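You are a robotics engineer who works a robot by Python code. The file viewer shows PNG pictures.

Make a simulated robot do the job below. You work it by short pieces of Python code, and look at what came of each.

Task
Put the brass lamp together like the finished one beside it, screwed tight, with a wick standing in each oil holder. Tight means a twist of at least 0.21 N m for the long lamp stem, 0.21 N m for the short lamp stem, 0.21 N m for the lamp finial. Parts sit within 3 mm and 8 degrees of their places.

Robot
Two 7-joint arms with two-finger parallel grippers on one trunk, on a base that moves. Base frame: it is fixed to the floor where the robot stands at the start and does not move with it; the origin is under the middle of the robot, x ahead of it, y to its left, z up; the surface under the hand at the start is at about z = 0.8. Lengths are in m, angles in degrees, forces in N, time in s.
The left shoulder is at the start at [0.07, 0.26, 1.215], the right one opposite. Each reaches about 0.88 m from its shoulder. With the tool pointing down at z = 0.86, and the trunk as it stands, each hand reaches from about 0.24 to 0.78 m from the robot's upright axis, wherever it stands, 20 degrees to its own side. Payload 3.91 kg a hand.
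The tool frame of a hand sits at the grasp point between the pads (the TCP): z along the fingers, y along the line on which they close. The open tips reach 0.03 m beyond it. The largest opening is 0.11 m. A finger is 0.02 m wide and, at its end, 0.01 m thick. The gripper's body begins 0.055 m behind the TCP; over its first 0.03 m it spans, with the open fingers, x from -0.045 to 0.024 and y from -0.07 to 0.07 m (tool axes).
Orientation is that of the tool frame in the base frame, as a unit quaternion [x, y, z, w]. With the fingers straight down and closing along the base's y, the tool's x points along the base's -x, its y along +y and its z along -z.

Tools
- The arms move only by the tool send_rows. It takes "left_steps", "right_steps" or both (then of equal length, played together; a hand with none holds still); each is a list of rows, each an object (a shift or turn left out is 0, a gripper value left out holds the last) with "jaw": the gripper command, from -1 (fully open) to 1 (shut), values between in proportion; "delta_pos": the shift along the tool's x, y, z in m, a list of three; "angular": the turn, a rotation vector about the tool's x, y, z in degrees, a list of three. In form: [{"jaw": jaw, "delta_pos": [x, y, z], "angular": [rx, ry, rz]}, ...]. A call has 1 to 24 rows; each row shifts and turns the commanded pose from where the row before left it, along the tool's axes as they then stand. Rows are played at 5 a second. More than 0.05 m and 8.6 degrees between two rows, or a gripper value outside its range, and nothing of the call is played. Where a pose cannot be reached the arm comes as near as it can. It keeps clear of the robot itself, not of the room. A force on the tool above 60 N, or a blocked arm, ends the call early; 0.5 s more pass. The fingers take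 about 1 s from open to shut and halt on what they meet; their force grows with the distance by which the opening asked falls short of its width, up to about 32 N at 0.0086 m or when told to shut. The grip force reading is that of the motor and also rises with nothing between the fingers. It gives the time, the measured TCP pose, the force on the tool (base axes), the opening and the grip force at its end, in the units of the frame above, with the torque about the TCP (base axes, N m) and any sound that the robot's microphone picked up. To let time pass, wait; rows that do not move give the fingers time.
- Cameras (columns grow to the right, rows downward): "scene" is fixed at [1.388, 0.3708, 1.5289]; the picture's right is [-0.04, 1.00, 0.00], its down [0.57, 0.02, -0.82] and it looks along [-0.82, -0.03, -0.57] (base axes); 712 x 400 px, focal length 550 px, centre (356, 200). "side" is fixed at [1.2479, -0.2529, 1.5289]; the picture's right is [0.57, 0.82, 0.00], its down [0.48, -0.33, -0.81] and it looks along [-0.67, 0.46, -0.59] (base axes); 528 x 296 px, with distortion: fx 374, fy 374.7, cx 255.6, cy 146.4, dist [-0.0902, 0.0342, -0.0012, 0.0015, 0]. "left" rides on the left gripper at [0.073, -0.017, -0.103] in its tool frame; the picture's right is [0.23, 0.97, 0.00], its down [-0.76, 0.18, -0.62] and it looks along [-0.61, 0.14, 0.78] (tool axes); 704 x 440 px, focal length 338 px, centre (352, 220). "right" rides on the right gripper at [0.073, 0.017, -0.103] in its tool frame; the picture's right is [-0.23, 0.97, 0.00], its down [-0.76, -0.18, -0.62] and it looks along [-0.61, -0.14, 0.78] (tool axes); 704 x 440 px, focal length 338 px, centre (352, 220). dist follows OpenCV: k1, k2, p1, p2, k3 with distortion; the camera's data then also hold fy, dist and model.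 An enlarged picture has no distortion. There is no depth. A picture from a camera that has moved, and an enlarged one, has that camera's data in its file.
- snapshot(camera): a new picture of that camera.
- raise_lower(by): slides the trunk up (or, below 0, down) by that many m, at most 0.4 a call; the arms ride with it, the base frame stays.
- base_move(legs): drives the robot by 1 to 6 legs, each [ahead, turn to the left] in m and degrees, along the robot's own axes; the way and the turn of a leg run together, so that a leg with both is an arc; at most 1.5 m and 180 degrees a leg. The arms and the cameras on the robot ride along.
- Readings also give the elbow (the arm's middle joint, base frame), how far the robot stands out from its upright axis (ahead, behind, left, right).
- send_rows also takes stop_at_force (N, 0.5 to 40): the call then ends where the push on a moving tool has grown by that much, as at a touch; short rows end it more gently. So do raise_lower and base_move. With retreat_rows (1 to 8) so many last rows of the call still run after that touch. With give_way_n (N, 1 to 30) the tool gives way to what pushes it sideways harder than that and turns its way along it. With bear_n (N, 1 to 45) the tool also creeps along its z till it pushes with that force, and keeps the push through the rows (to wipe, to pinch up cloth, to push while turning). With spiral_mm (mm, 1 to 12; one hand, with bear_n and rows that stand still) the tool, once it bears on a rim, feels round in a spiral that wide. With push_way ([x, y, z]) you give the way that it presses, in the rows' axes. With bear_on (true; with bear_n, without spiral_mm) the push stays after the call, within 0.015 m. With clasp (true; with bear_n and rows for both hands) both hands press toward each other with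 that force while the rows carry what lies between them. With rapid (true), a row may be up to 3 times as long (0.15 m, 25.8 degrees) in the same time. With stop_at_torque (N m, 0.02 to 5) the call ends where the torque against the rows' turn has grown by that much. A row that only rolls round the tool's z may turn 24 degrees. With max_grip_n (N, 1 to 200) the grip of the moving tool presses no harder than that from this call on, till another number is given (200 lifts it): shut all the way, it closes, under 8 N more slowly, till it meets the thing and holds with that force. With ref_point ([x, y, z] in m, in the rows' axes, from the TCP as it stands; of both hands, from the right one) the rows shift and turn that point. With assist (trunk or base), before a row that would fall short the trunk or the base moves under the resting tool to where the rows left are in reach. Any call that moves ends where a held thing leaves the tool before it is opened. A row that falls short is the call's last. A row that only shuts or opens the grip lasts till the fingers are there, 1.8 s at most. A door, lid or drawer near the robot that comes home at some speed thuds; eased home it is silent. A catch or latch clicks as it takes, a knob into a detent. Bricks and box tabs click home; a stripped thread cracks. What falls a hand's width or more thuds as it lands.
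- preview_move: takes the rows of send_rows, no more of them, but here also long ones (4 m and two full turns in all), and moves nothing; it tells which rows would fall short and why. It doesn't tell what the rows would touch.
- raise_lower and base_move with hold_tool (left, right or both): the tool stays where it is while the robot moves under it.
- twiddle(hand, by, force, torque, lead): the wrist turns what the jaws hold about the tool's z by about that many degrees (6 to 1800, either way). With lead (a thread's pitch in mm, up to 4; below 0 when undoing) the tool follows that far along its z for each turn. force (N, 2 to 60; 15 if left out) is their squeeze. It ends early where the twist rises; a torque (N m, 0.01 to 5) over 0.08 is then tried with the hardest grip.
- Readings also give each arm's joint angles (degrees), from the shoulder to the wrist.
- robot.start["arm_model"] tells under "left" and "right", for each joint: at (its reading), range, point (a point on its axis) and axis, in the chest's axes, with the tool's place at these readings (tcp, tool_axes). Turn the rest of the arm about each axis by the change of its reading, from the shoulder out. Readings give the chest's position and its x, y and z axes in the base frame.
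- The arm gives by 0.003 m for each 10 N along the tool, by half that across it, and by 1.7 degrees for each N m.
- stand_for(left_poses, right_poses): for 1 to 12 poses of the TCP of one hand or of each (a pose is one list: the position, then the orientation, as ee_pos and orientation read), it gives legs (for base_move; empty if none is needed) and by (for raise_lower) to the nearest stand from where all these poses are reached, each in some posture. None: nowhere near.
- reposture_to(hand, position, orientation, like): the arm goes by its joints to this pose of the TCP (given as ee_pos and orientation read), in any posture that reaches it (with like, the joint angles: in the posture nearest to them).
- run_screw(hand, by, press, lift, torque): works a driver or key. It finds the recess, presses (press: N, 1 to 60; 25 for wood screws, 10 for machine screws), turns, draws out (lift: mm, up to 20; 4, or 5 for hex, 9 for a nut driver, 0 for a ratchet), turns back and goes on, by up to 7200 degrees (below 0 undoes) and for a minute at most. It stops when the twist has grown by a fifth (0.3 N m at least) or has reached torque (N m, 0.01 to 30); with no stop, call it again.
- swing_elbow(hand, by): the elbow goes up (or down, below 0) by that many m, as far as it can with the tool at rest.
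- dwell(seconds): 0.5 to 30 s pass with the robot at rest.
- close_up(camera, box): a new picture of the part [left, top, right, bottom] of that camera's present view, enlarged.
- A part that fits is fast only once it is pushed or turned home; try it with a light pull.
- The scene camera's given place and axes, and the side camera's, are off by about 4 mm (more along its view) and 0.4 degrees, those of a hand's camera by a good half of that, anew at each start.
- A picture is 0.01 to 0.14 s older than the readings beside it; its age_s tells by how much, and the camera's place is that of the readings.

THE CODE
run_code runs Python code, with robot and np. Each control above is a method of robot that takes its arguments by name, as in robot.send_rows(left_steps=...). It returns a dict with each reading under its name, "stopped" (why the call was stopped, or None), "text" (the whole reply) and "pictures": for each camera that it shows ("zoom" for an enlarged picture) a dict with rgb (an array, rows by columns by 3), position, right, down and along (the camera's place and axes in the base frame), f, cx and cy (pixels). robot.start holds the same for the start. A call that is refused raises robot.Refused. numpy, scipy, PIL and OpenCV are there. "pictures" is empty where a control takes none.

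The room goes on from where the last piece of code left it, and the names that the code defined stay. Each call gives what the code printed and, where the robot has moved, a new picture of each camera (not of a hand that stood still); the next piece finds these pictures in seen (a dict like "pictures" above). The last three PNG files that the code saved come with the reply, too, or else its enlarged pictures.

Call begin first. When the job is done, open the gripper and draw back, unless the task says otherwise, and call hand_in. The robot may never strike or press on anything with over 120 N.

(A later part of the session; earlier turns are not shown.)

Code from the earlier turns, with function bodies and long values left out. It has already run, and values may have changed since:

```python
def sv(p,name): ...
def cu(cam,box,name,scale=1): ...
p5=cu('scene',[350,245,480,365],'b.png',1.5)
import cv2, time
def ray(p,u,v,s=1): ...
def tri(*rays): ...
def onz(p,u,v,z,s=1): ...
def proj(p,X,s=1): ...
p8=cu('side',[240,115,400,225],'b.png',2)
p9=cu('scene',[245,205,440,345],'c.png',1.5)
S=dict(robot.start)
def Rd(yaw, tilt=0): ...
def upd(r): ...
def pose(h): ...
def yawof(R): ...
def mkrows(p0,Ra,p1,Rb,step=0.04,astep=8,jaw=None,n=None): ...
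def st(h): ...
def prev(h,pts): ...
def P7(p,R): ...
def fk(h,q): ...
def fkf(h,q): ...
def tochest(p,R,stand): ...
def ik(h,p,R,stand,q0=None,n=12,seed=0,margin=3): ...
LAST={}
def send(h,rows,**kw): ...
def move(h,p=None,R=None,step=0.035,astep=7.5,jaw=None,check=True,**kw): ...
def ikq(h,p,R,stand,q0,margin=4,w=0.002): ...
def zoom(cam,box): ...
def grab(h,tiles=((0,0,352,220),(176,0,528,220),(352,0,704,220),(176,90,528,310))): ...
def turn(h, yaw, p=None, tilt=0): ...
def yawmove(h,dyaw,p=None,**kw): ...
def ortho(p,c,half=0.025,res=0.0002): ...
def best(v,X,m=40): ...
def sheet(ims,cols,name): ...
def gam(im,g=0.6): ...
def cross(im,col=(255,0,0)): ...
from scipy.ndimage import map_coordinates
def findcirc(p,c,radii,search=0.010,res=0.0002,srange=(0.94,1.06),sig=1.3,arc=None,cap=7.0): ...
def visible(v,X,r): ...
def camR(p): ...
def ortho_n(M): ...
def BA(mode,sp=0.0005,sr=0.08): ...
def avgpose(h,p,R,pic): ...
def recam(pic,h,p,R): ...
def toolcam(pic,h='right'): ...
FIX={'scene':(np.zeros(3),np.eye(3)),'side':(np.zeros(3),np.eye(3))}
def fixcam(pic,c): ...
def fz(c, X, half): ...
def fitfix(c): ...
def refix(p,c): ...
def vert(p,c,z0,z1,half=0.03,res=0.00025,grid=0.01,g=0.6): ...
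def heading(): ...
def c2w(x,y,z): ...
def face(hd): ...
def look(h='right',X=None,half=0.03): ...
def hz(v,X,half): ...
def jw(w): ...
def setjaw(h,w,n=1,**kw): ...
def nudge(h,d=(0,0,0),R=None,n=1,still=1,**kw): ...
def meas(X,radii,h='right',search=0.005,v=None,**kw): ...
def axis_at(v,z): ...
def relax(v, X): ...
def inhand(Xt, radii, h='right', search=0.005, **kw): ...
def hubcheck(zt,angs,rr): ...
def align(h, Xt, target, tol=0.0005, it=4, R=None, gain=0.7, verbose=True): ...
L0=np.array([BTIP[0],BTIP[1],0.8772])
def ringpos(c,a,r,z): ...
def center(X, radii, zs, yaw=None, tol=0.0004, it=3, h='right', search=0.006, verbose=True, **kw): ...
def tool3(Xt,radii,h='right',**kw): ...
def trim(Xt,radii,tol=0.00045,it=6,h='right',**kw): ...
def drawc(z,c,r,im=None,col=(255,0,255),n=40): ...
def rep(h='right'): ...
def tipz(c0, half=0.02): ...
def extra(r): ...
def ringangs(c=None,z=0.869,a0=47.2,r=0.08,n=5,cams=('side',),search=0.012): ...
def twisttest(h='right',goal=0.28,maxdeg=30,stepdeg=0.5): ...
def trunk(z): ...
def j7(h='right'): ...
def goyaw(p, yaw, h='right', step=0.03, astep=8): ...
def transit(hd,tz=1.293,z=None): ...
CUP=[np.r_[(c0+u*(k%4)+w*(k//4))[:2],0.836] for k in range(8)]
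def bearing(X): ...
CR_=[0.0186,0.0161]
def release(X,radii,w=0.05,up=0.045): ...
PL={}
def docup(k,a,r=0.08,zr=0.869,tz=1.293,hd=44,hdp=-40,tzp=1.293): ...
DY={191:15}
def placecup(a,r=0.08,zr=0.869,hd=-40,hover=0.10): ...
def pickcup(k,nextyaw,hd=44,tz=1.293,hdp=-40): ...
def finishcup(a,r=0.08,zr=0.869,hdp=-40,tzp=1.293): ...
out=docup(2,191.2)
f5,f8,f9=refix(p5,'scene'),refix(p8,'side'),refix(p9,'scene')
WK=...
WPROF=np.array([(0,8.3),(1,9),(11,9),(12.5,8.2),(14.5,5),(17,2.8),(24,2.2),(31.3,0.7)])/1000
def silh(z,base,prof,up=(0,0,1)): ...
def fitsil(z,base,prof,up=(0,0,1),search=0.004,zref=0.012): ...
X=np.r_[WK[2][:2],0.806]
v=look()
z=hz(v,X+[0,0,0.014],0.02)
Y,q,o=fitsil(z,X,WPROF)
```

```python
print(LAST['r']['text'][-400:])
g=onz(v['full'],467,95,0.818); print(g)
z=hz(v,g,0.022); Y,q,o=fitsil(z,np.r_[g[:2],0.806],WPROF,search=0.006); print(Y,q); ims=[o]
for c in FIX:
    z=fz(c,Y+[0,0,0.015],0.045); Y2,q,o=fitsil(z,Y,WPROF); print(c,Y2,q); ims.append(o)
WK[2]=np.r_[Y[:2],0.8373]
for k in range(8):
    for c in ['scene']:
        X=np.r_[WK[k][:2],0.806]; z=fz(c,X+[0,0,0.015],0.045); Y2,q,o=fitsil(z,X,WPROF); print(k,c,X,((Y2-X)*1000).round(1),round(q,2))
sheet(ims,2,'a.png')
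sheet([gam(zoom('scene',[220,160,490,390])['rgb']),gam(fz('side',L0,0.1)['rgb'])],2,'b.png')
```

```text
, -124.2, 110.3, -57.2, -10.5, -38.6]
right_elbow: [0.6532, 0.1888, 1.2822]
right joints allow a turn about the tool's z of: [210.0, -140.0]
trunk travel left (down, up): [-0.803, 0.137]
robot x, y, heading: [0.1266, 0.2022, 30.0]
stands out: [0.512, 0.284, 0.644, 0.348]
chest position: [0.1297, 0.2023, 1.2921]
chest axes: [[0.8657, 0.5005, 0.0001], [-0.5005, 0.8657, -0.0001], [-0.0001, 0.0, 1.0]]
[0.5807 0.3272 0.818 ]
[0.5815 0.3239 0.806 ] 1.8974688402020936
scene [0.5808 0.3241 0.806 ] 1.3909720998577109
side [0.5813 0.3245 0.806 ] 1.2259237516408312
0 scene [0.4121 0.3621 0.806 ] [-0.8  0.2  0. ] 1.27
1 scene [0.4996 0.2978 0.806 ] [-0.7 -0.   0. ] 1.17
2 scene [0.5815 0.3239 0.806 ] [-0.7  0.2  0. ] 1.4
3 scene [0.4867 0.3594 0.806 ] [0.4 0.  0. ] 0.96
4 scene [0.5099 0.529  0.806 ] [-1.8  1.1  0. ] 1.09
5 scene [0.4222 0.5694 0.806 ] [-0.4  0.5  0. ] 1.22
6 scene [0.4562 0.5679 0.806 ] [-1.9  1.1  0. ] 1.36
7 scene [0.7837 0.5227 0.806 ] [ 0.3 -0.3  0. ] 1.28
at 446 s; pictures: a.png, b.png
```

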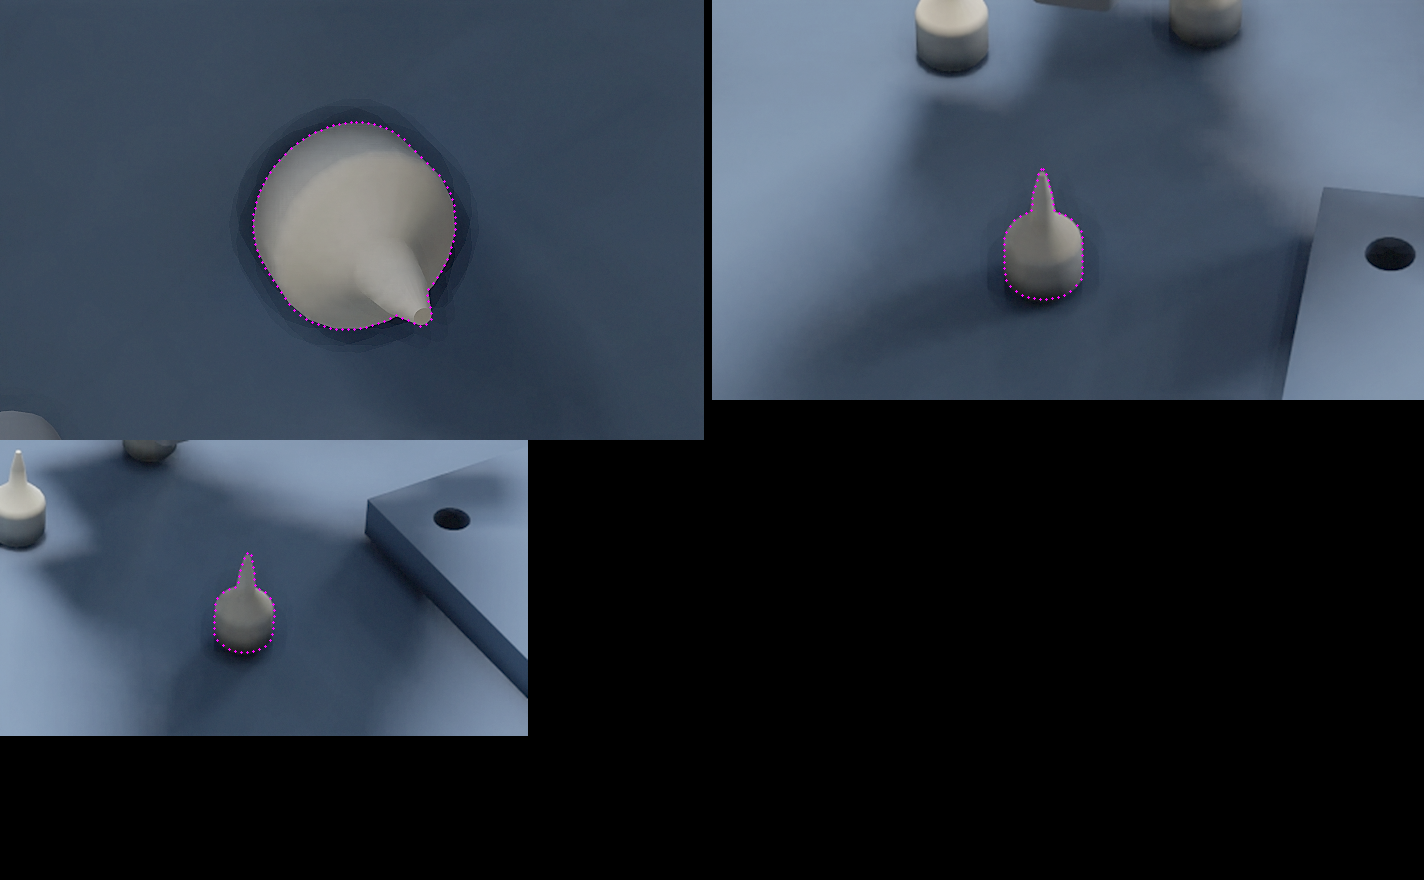

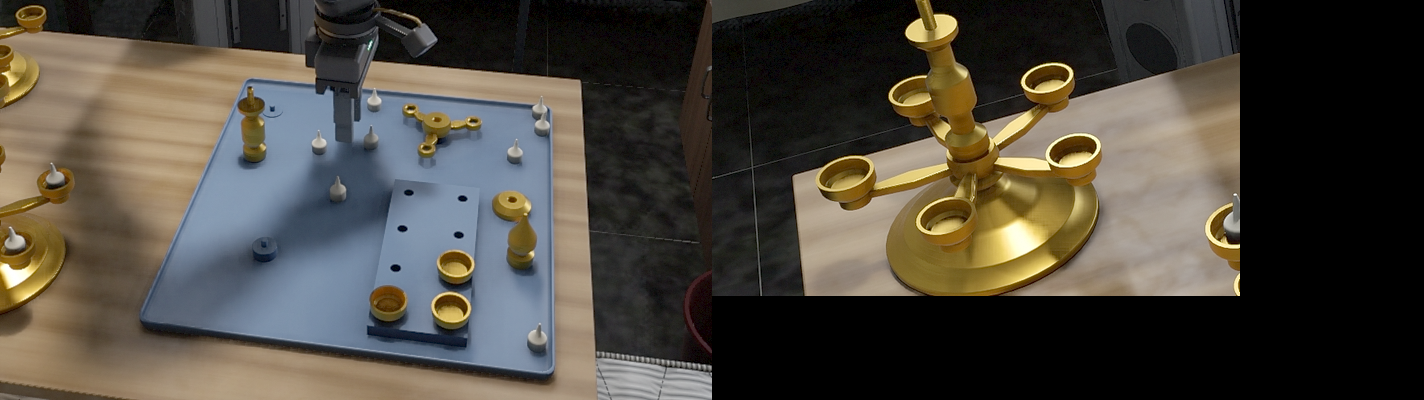

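```python
def wick_tool(zb,h='right',search=0.004):
    # wick base in the tool frame, its bottom taken to be at tool z = zb
    Xt=np.array([0,-0.0003,zb]); f=toolcam(robot.snapshot(camera=h)['pictures'][h],h); u,w=proj(f,Xt-[0,0,0.014]); hh=48; hw=hh*1.6
    z=toolcam(zoom(h,[u-hw,w-hh,u+hw,w+hh]),h); return fitsil(z,Xt,WPROF,up=(0,0,-1),search=search)
def pickwick(k,yaw,w=0.03,zg=0.8408):
    X=np.r_[WK[k][:2],0.8057]; setjaw('right',w); p,R=pose('right')
    goyaw((X[0],X[1],min(p[2],0.96)),yaw); move('right',(X[0],X[1],0.885),Rd(yaw))
    for zz in (0.868,zg):
        v=look(); Y,q,o=fitsil(hz(v,X+[0,0,0.014],0.02),X,WPROF); print('wick',Y,((Y-X)*1000).round(1),round(q,2))
        if q<0.6: sheet([o],1,'a.png'); raise RuntimeError('wick not found')
        X=Y; e=relax(v,Y+[0,0,0.01]); a=v['R'].apply([0,0,1]); d=e+a*(zz-v['p'][2])/a[2]
        r=nudge('right',d,n=3,stop_at_force=3); assert not r['stopped']
    for i in range(4):
        v=look(); zb=v['p'][2]-0.8057; Xt,q,o=wick_tool(zb); e=Xt[:2]-[0,-0.0003]; dz=v['p'][2]-zg
        if (np.linalg.norm(e)<0.0006 and abs(dz)<0.0007) or i==3: break
        send('right',[{'delta_pos':[float(e[0]*0.6),float(e[1]*0.6),float(dz*0.6)]},{}])
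    print(' before grip',(Xt*1000).round(2),round(q,2),'z',v['p'][2].round(4))
    send('right',[{'jaw':1}],max_grip_n=5); send('right',[{},{}]); print(' grip',S['right_opening'],S['right_grasp_force'])
    nudge('right',(0,0,0.015),n=3,still=0); nudge('right',(0,0,0.03),n=2)
    Xh,q,o2=wick_tool(zb); print(' in hand',(Xh*1000).round(2),round(q,2),S['right_opening'])
    return Xh,[o,o2]
WX,ims=pickwick(2,-90); v=look(); Pw=v['p']+v['R'].apply(WX)
sheet(ims,2,'a.png')
sheet([vert(fz(c,Pw+[0,0,0.015],0.05),Pw,Pw[2]-0.015,Pw[2]+0.04,0.025,0.0001,0.005) for c in FIX],2,'b.png')
```

```text
wick [0.5779 0.3202 0.8057] [-3.6 -3.7  0. ] 0.04
Traceback (most recent call last):
  File "code51", line 23, in <module>
    WX,ims=pickwick(2,-90); v=look(); Pw=v['p']+v['R'].apply(WX)
           ~~~~~~~~^^^^^^^
  File "code51", line 11, in pickwick
    if q<0.6: sheet([o],1,'a.png'); raise RuntimeError('wick not found')
                                    ^^^^^^^^^^^^^^^^^^^^^^^^^^^^^^^^^^^^
RuntimeError: wick not found
at 448 s; pictures: scene, right, side, a.png
```

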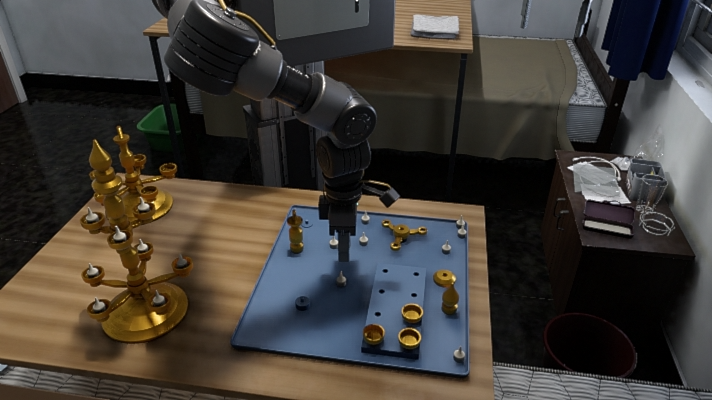

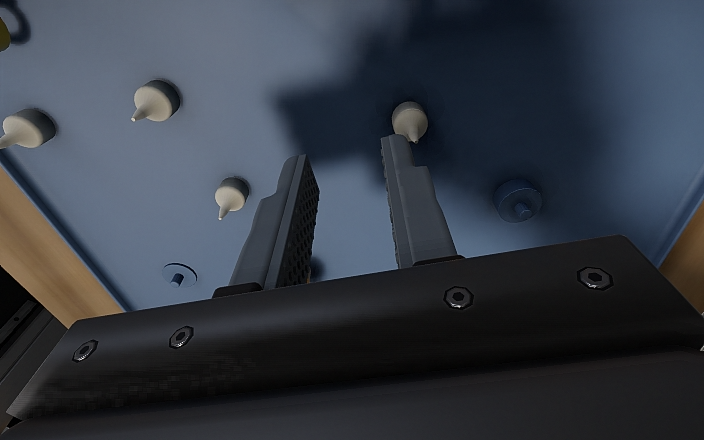

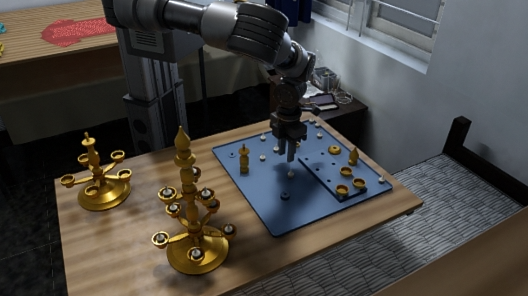

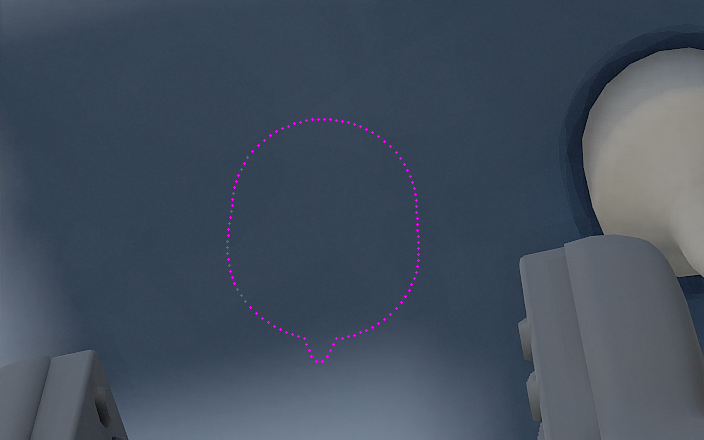

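```python
v=look(); g=onz(v['full'],410,120,0.818); Y=np.r_[g[:2],0.8057]
for i in range(4):
    v=look(); Y,q,o=fitsil(hz(v,Y+[0,0,0.014],0.025),Y,WPROF,search=0.008); print(S['clock'],Y,round(q,2))
    r=upd(robot.dwell(seconds=1.5))
extra(r); print(r['right_mean force'])
sheet([o],1,'a.png')
```

```text
448.0 [0.6124 0.319  0.8057] 1.68
449.5 [0.6122 0.319  0.8057] 1.67
451.0 [0.6122 0.319  0.8057] 1.71
452.5 [0.6122 0.319  0.8057] 1.71
[]
[0.03, 0.1, 0.06]
at 454 s; pictures: scene, side, a.png
```

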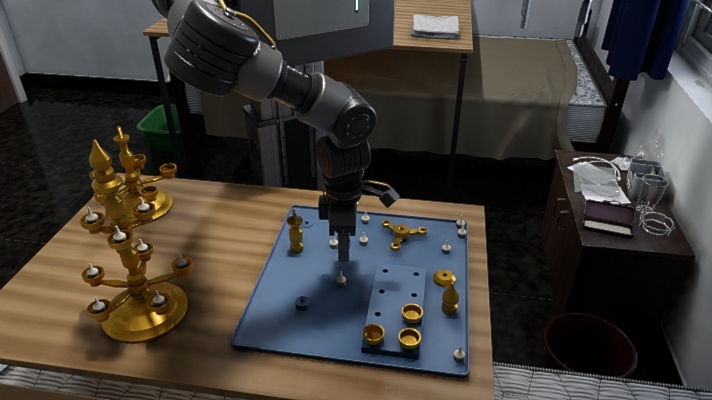

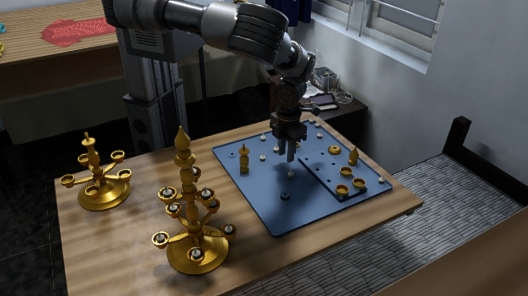

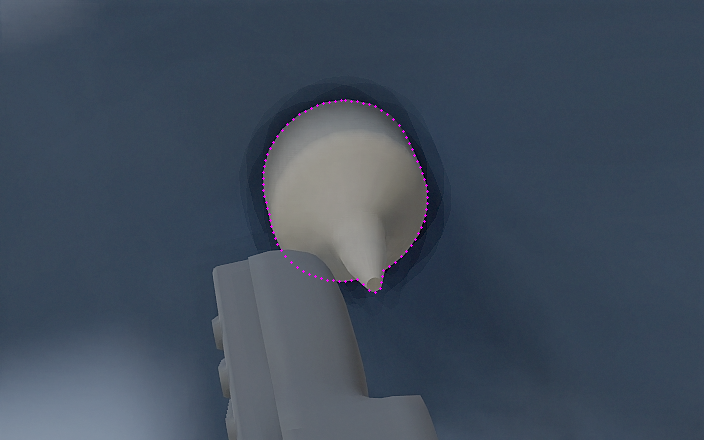

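```python
WK[2]=np.r_[Y[:2],0.8373]
WX,ims=pickwick(2,-90); v=look(); Pw=v['p']+v['R'].apply(WX)
sheet(ims,2,'a.png')
sheet([vert(fz(c,Pw+[0,0,0.015],0.05),Pw,Pw[2]-0.015,Pw[2]+0.04,0.025,0.0001,0.005) for c in FIX],2,'b.png')
```

```text
wick [0.612  0.3186 0.8057] [-0.3 -0.4  0. ] 1.87
wick [0.6123 0.319  0.8057] [0.4 0.4 0. ] 1.83
 before grip [-0.37 -0.11 34.74] 1.69 z 0.8404
 grip 0.0168 5.8
 in hand [ 0.1  -0.28 34.74] 1.37 0.0168
at 463 s; pictures: scene, right, side, a.png, b.png
```

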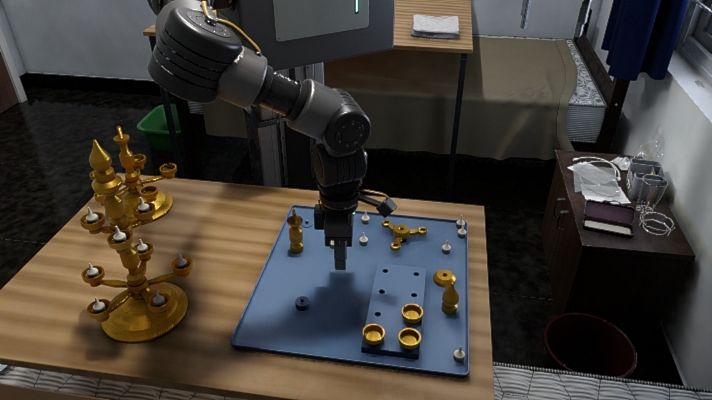

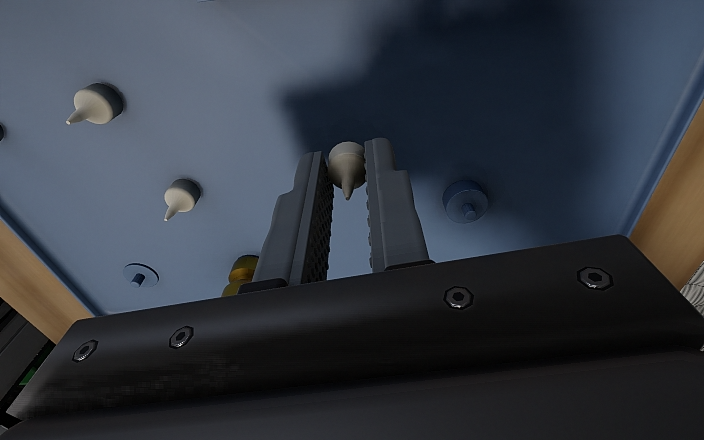

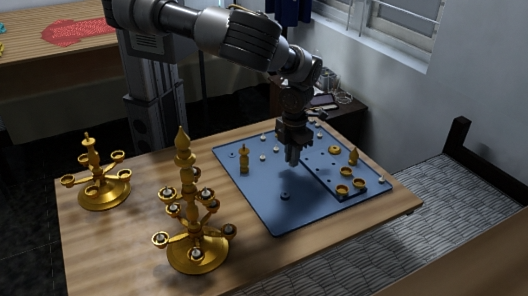

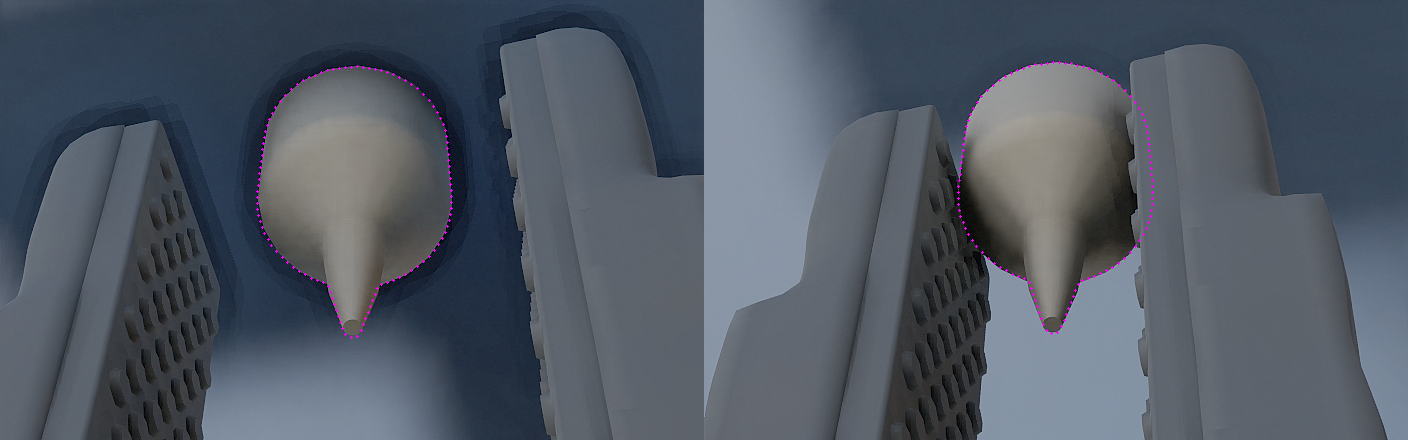

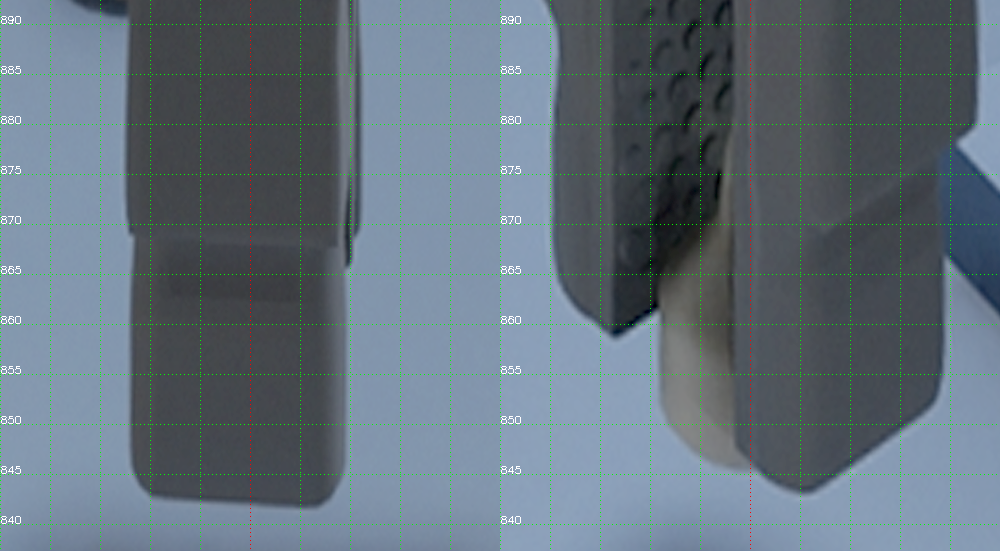

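```python
def placewick(a,WX,r=0.08,zrim=0.8855,hdp=-40,tzp=1.293):
    X=ringpos(L0,a,r,zrim); yaw=a-180+DY.get(round(a),0)
    transit(hdp,tz=tzp); p,R=pose('right'); goyaw((X[0],X[1],p[2]),yaw); move('right',(X[0],X[1],zrim+0.075),Rd(yaw),step=0.02)
    Xh,q,o=wick_tool(WX[2]); print(' in hand',(Xh*1000).round(2),round(q,2),S['right_opening']); assert q>0.6 and S['right_opening']>0.014
    zg=zrim+0.0292
    for zz in (zrim+0.045,zg):
        v,Y,s,q,o=meas(X,CR_,search=0.004,srange=(0.985,1.015)); print(' cup',Y,((Y-X)*1000).round(1),'s %.3f q %.2f'%(s,q)); assert q>0.5
        X=Y; e=relax(v,Y)-v['R'].apply([Xh[0],Xh[1],0]); e[2]=0; ax=v['R'].apply([0,0,1]); d=e+ax*(zz-v['p'][2])/ax[2]
        r_=nudge('right',d,n=4,stop_at_force=2.5)
    for i in range(5):
        v=look(); Ct,s,q,o=inhand(np.array([0,0,v['p'][2]-zrim]),CR_,search=0.003,srange=(0.99,1.01)); e=Ct[:2]-Xh[:2]; dz=v['p'][2]-zg
        if (np.linalg.norm(e)<0.0006 and abs(dz)<0.0008) or i==4: break
        send('right',[{'delta_pos':[float(e[0]*0.6),float(e[1]*0.6),float(dz*0.5)]},{}],stop_at_force=2.5)
    print(' at release: cup-wick mm',(e*1000).round(2),'dz %.1f'%(dz*1000),'q %.2f'%q,S['right_contact_force'])
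    setjaw('right',0.028); send('right',[{}]); nudge('right',(0,0,0.015),n=3,still=0); nudge('right',(0,0,0.02),n=2)
    v,Y,s,q,o2=meas(X,CR_,search=0.004,srange=(0.985,1.015)); B,qq,o3=fitsil(hz(v,Y,0.025),Y-[0,0,0.0097],WPROF,search=0.006)
    print(' RESULT wick - cup mm',((B-Y)[:2]*1000).round(2),round(qq,2)); return [o,o3]
out=placewick(47.2,WX); sheet(out+[gam(fz('side',ringpos(L0,47.2,0.08,0.89),0.04)['rgb'])],2,'a.png')
```

```text
in hand [ 0.1  -0.28 34.74] 1.23 0.0168
 cup [ 0.418  -0.1046  0.8855] [-0.3 -1.8  0. ] s 1.003 q 1.04
 cup [ 0.4171 -0.1045  0.8855] [-0.9  0.1  0. ] s 1.001 q 0.68
STOPPED: stopped in row 5 (right hand): the force on the tool changed by as much as was asked; the commanded pose now lies on the row's line, as far along as the tool got
STOPPED: stopped in row 2 (right hand): the force on the tool changed by as much as was asked; the commanded pose now lies on the row's line, as far along as the tool got
STOPPED: stopped in row 2 (right hand): the force on the tool changed by as much as was asked; the commanded pose now lies on the row's line, as far along as the tool got
 at release: cup-wick mm [-0.07  0.07] dz 1.1 q 0.59 [0.1, 0.3, -0.2]
 RESULT wick - cup mm [-0.2  -0.13] 2.09
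at 482 s; pictures: scene, right, left, side, a.png
```

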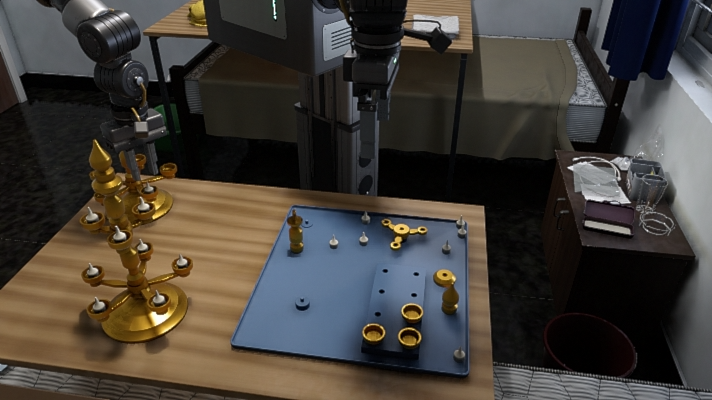

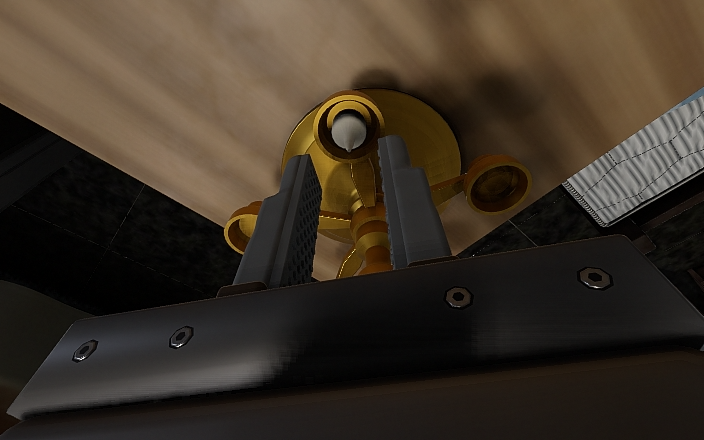

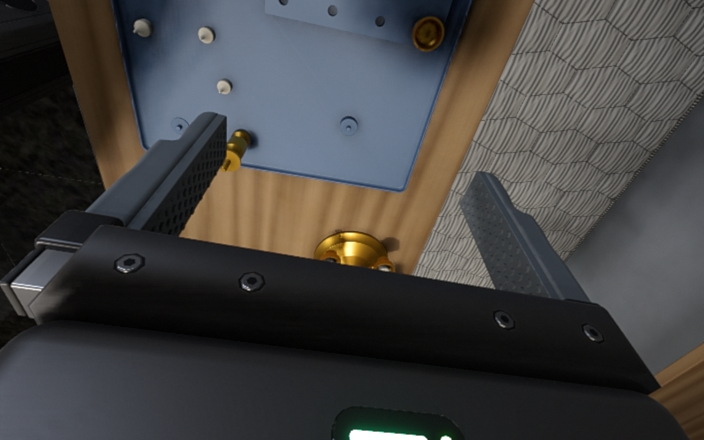

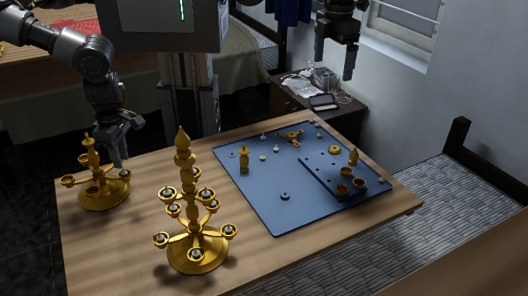

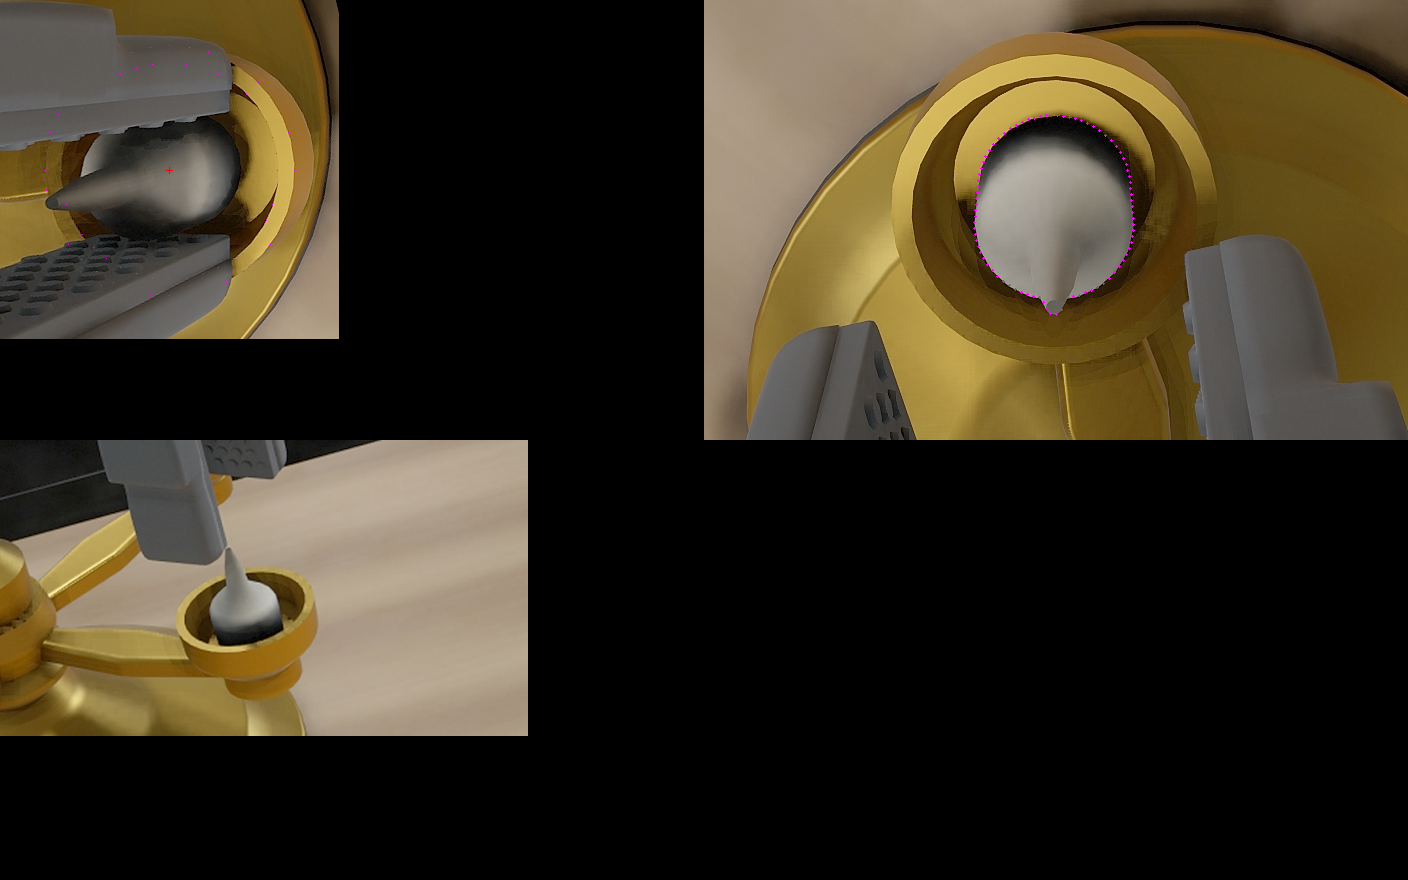

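```python
def placewick(a,WX,r=0.08,zrim=0.8855,hdp=-40,tzp=1.293):
    X=ringpos(L0,a,r,zrim); yaw=a-180+DY.get(round(a),0)
    transit(hdp,tz=tzp); p,R=pose('right'); goyaw((X[0],X[1],p[2]),yaw); move('right',(X[0],X[1],zrim+0.075),Rd(yaw),step=0.02)
    Xh,q,o=wick_tool(WX[2]); print(' in hand',(Xh*1000).round(2),round(q,2),S['right_opening']); assert q>0.6 and S['right_opening']>0.014
    zg=zrim+0.0312
    for zz in (zrim+0.045,zg):
        v,Y,s,q,o=meas(X,CR_,search=0.004,srange=(0.985,1.015)); print(' cup',Y,((Y-X)*1000).round(1),'s %.3f q %.2f'%(s,q)); assert q>0.4
        X=Y; e=relax(v,Y)-v['R'].apply([Xh[0],Xh[1],0]); e[2]=0; ax=v['R'].apply([0,0,1]); d=e+ax*(zz-v['p'][2])/ax[2]
        r_=nudge('right',d,n=4,stop_at_force=2.5)
    for i in range(5):
        v=look(); Ct,s,q,o=inhand(np.array([0,0,v['p'][2]-zrim]),CR_,search=0.003,srange=(0.99,1.01)); e=Ct[:2]-Xh[:2]; dz=v['p'][2]-zg
        if (np.linalg.norm(e)<0.0007 and abs(dz)<0.0009) or i==4: break
        send('right',[{'delta_pos':[float(e[0]*0.6),float(e[1]*0.6),float(dz*0.5)]},{}],stop_at_force=2.5)
    print(' at release: cup-wick mm',(e*1000).round(2),'dz %.1f'%(dz*1000),'q %.2f'%q,S['right_contact_force'])
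    assert np.linalg.norm(e)<0.0015
    setjaw('right',0.028); send('right',[{}]); nudge('right',(0,0,0.015),n=3,still=0); nudge('right',(0,0,0.02),n=2)
    v,Y,s,q,o2=meas(X,CR_,search=0.004,srange=(0.985,1.015)); B,qq,o3=fitsil(hz(v,Y,0.025),Y-[0,0,0.0097],WPROF,search=0.006)
    print(' RESULT wick - cup mm',((B-Y)[:2]*1000).round(2),round(qq,2)); return [o3]
transit(28); WX,ims=pickwick(1,-90,zg=0.8415)
out=ims[1:]+placewick(119.2,WX); sheet(out,2,'a.png')
ims=[]
for X in [(0.44,0.565,0.812),(0.412,0.362,0.812),(0.784,0.5227,0.812)]:
    for c in FIX:
        z=fz(c,X,0.06); im=gam(ortho(z,X,0.05,0.00025)).copy(); im[::40,::3]=(0,255,0); im[::3,::40]=(0,255,0); ims.append(cross(im))
sheet([ims[i] for i in (0,2,4,1,3,5)],3,'b.png')
```

```text
wick [0.4998 0.2977 0.8057] [ 0.3 -0.1  0. ] 1.8
wick [0.4998 0.2982 0.8057] [-0.1  0.5  0. ] 1.78
 before grip [ 0.27 -0.04 36.43] 1.71 z 0.8421
 grip 0.0166 6.9
 in hand [-0.83 -0.5  36.43] 1.27 0.0166
 in hand [-0.72 -0.48 36.43] 1.06 0.0166
 cup [ 0.3236 -0.0929  0.8855] [-1.2 -1.2  0. ] s 1.003 q 0.88
 cup [ 0.3243 -0.0918  0.8855] [0.6 1.1 0. ] s 0.985 q 0.45
 at release: cup-wick mm [0.26 0.06] dz -0.1 q 0.37 [0.6, 1.0, -0.1]
 RESULT wick - cup mm [0.22 0.06] 2.02
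at 517 s; pictures: scene, right, side, a.png, b.png
```

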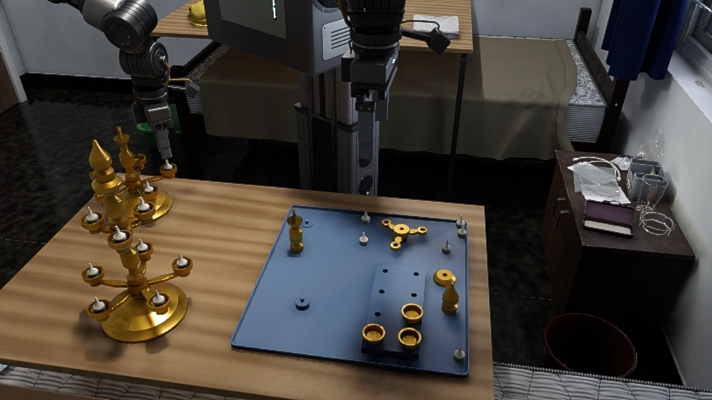

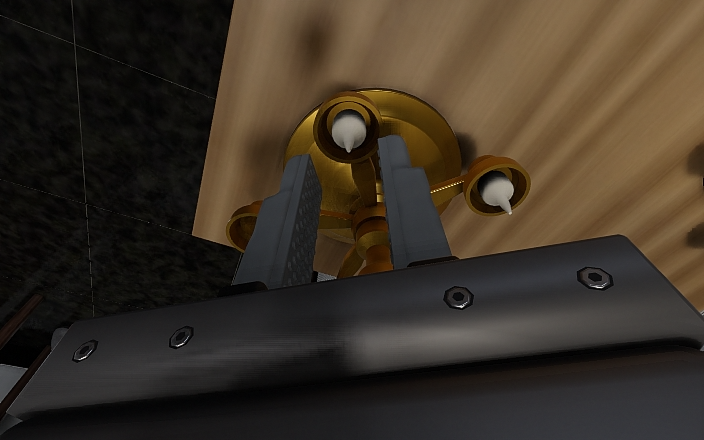

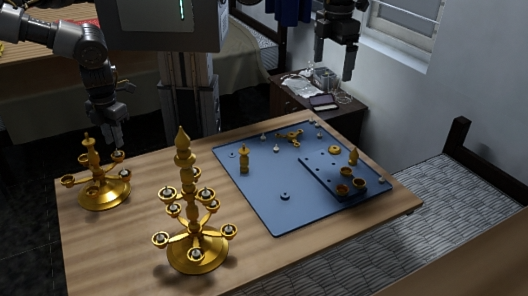

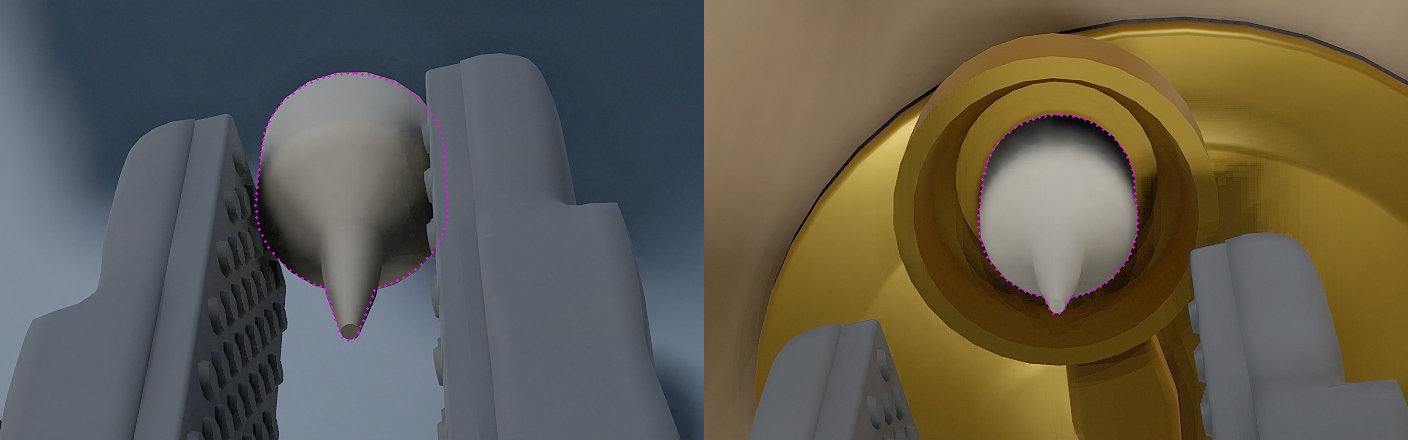

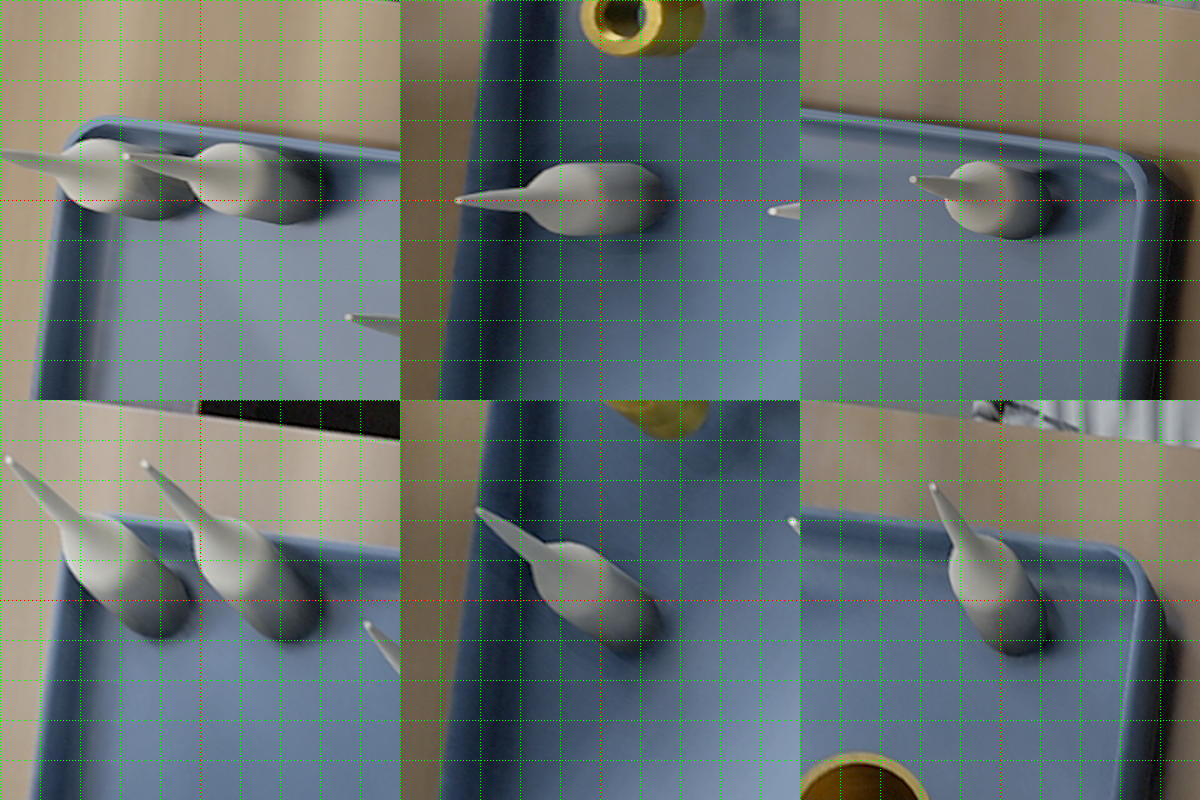

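```python
transit(40); WX,ims=pickwick(3,-110,zg=0.841)
out=ims[1:]+placewick(335.2,WX)
transit(44); WX,ims=pickwick(0,-187,zg=0.841)
out+=ims[1:]+placewick(263.2,WX); sheet(out,2,'a.png')
```

```text
wick [0.4882 0.3595 0.8057] [1.5 0.1 0. ] 1.87
wick [0.4876 0.3594 0.8057] [-0.6 -0.1  0. ] 1.8
 before grip [-0.37 -0.58 35.56] 1.62 z 0.8413
 grip 0.0171 6.5
 in hand [-0.08 -0.41 35.56] 1.31 0.0171
 in hand [ 0.02 -0.39 35.56] 1.16 0.0171
 cup [ 0.4367 -0.1956  0.8855] [ 0.2 -0.6  0. ] s 0.997 q 1.11
 cup [ 0.4361 -0.1955  0.8855] [-0.6  0.1  0. ] s 0.985 q 0.43
 at release: cup-wick mm [ 0.06 -0.16] dz -0.9 q 0.57 [0.0, 0.3, -0.1]
 RESULT wick - cup mm [ 0.77 -0.75] 1.6
wick [0.4119 0.3626 0.8057] [-0.2  0.5  0. ] 1.75
wick [0.4113 0.3625 0.8057] [-0.6 -0.1  0. ] 1.68
 before grip [-0.35 -0.67 34.94] 1.32 z 0.8406
 grip 0.0169 6.5
 in hand [-0.51 -0.42 34.94] 1.15 0.0169
 in hand [-0.54 -0.33 34.94] 1.01 0.0169
 cup [ 0.3538 -0.2418  0.8855] [-0.7 -0.9  0. ] s 1.001 q 1.18
 cup [ 0.3538 -0.2417  0.8855] [0.  0.2 0. ] s 0.985 q 0.46
 at release: cup-wick mm [-0.61 -0.05] dz 0.2 q 0.52 [0.9, 2.3, 0.0]
 RESULT wick - cup mm [-0.2  -0.56] 1.83
at 589 s; pictures: scene, right, left, side, a.png
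```

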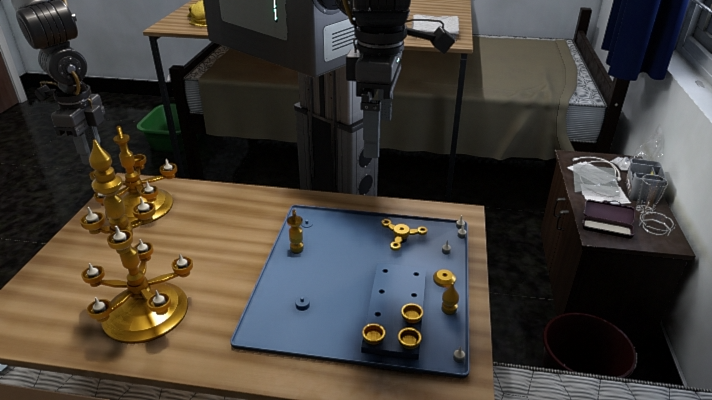

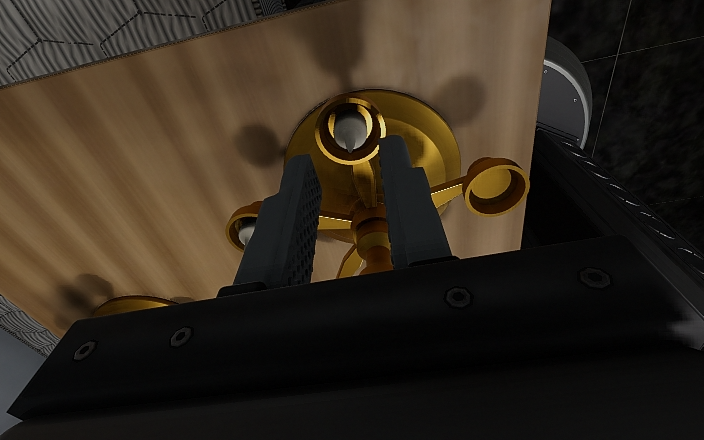

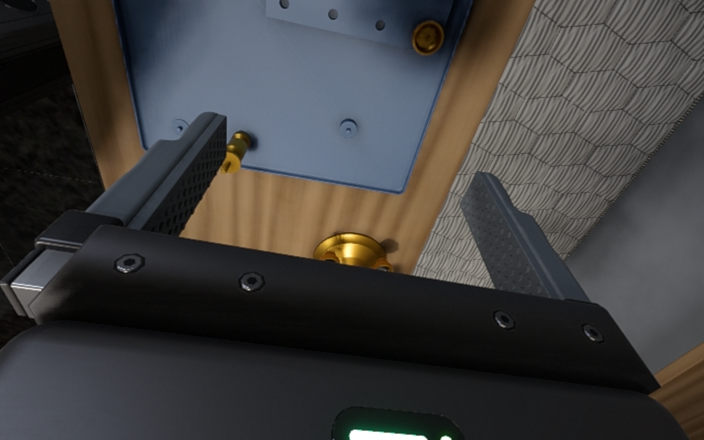

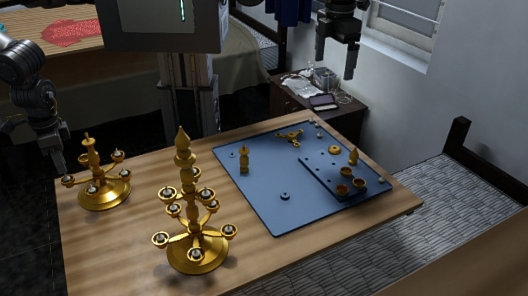

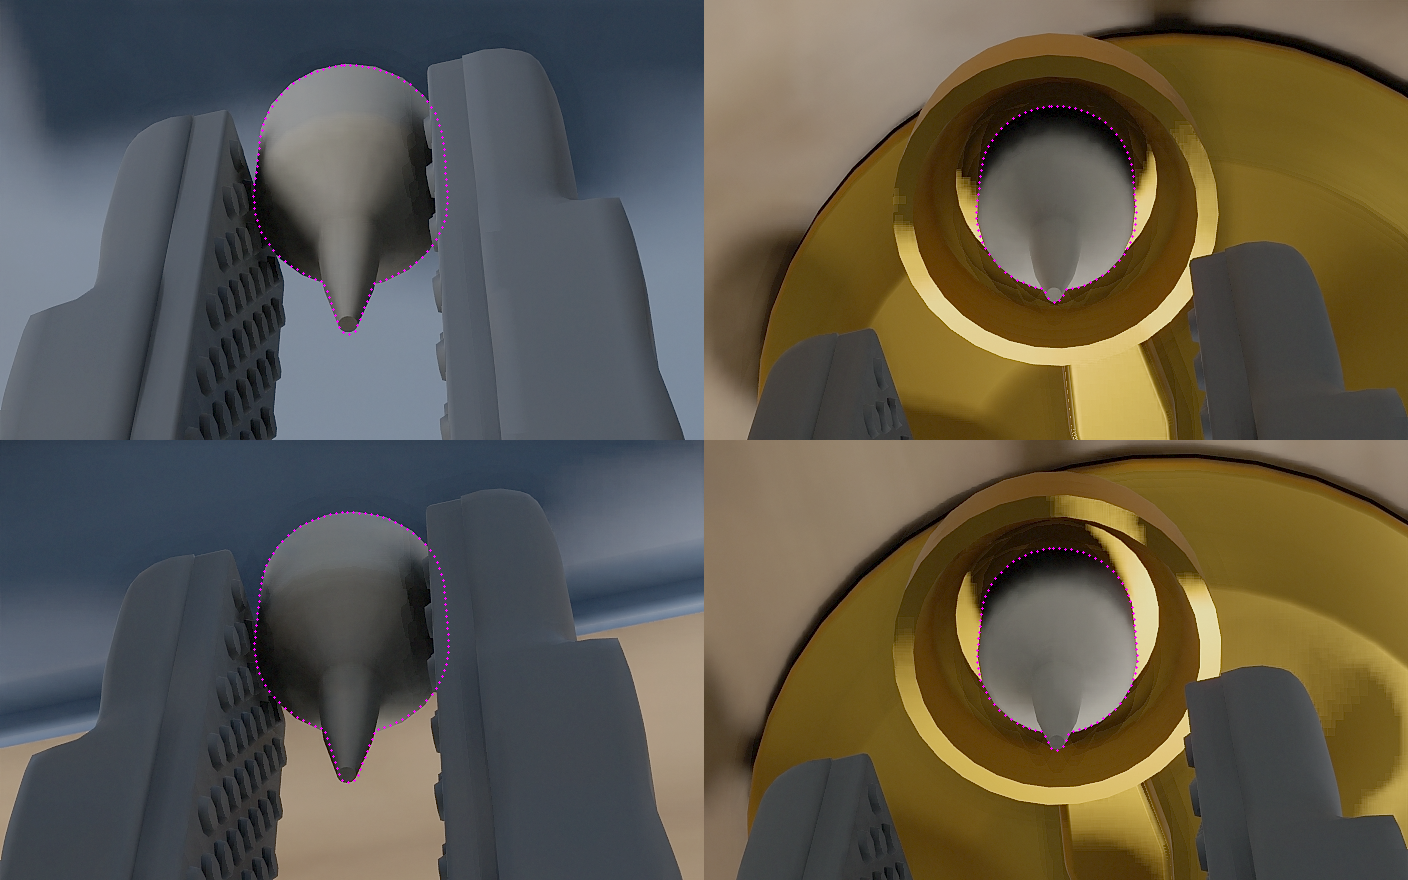

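```python
transit(58); WX,ims=pickwick(4,-170,zg=0.841)
out=ims[1:]+placewick(191.2,WX); sheet(out,2,'a.png')
transit(-40); 
sheet([gam(fz('side',L0+[0,0,0.03],0.1)['rgb'])],1,'b.png')
```

```text
wick [0.5091 0.5295 0.8057] [-0.8  0.5  0. ] 1.41
wick [0.5087 0.5312 0.8057] [-0.4  1.7  0. ] 1.39
 before grip [ 0.39 -0.11 35.2 ] 1.07 z 0.8409
 grip 0.0169 6.9
 in hand [ 0.12 -0.36 35.2 ] 0.95 0.0169
 in hand [ 0.02 -0.39 35.2 ] 1.18 0.0169
 cup [ 0.285  -0.1767  0.8855] [-0.4  0.3  0. ] s 1.000 q 0.72
 cup [ 0.2849 -0.1781  0.8855] [-0.1 -1.4  0. ] s 0.993 q 0.48
 at release: cup-wick mm [-0.27 -0.1 ] dz -0.3 q 0.46 [-0.1, 0.0, -0.6]
 RESULT wick - cup mm [-0.23 -0.05] 1.56
at 631 s; pictures: scene, right, left, side, a.png, b.png
```

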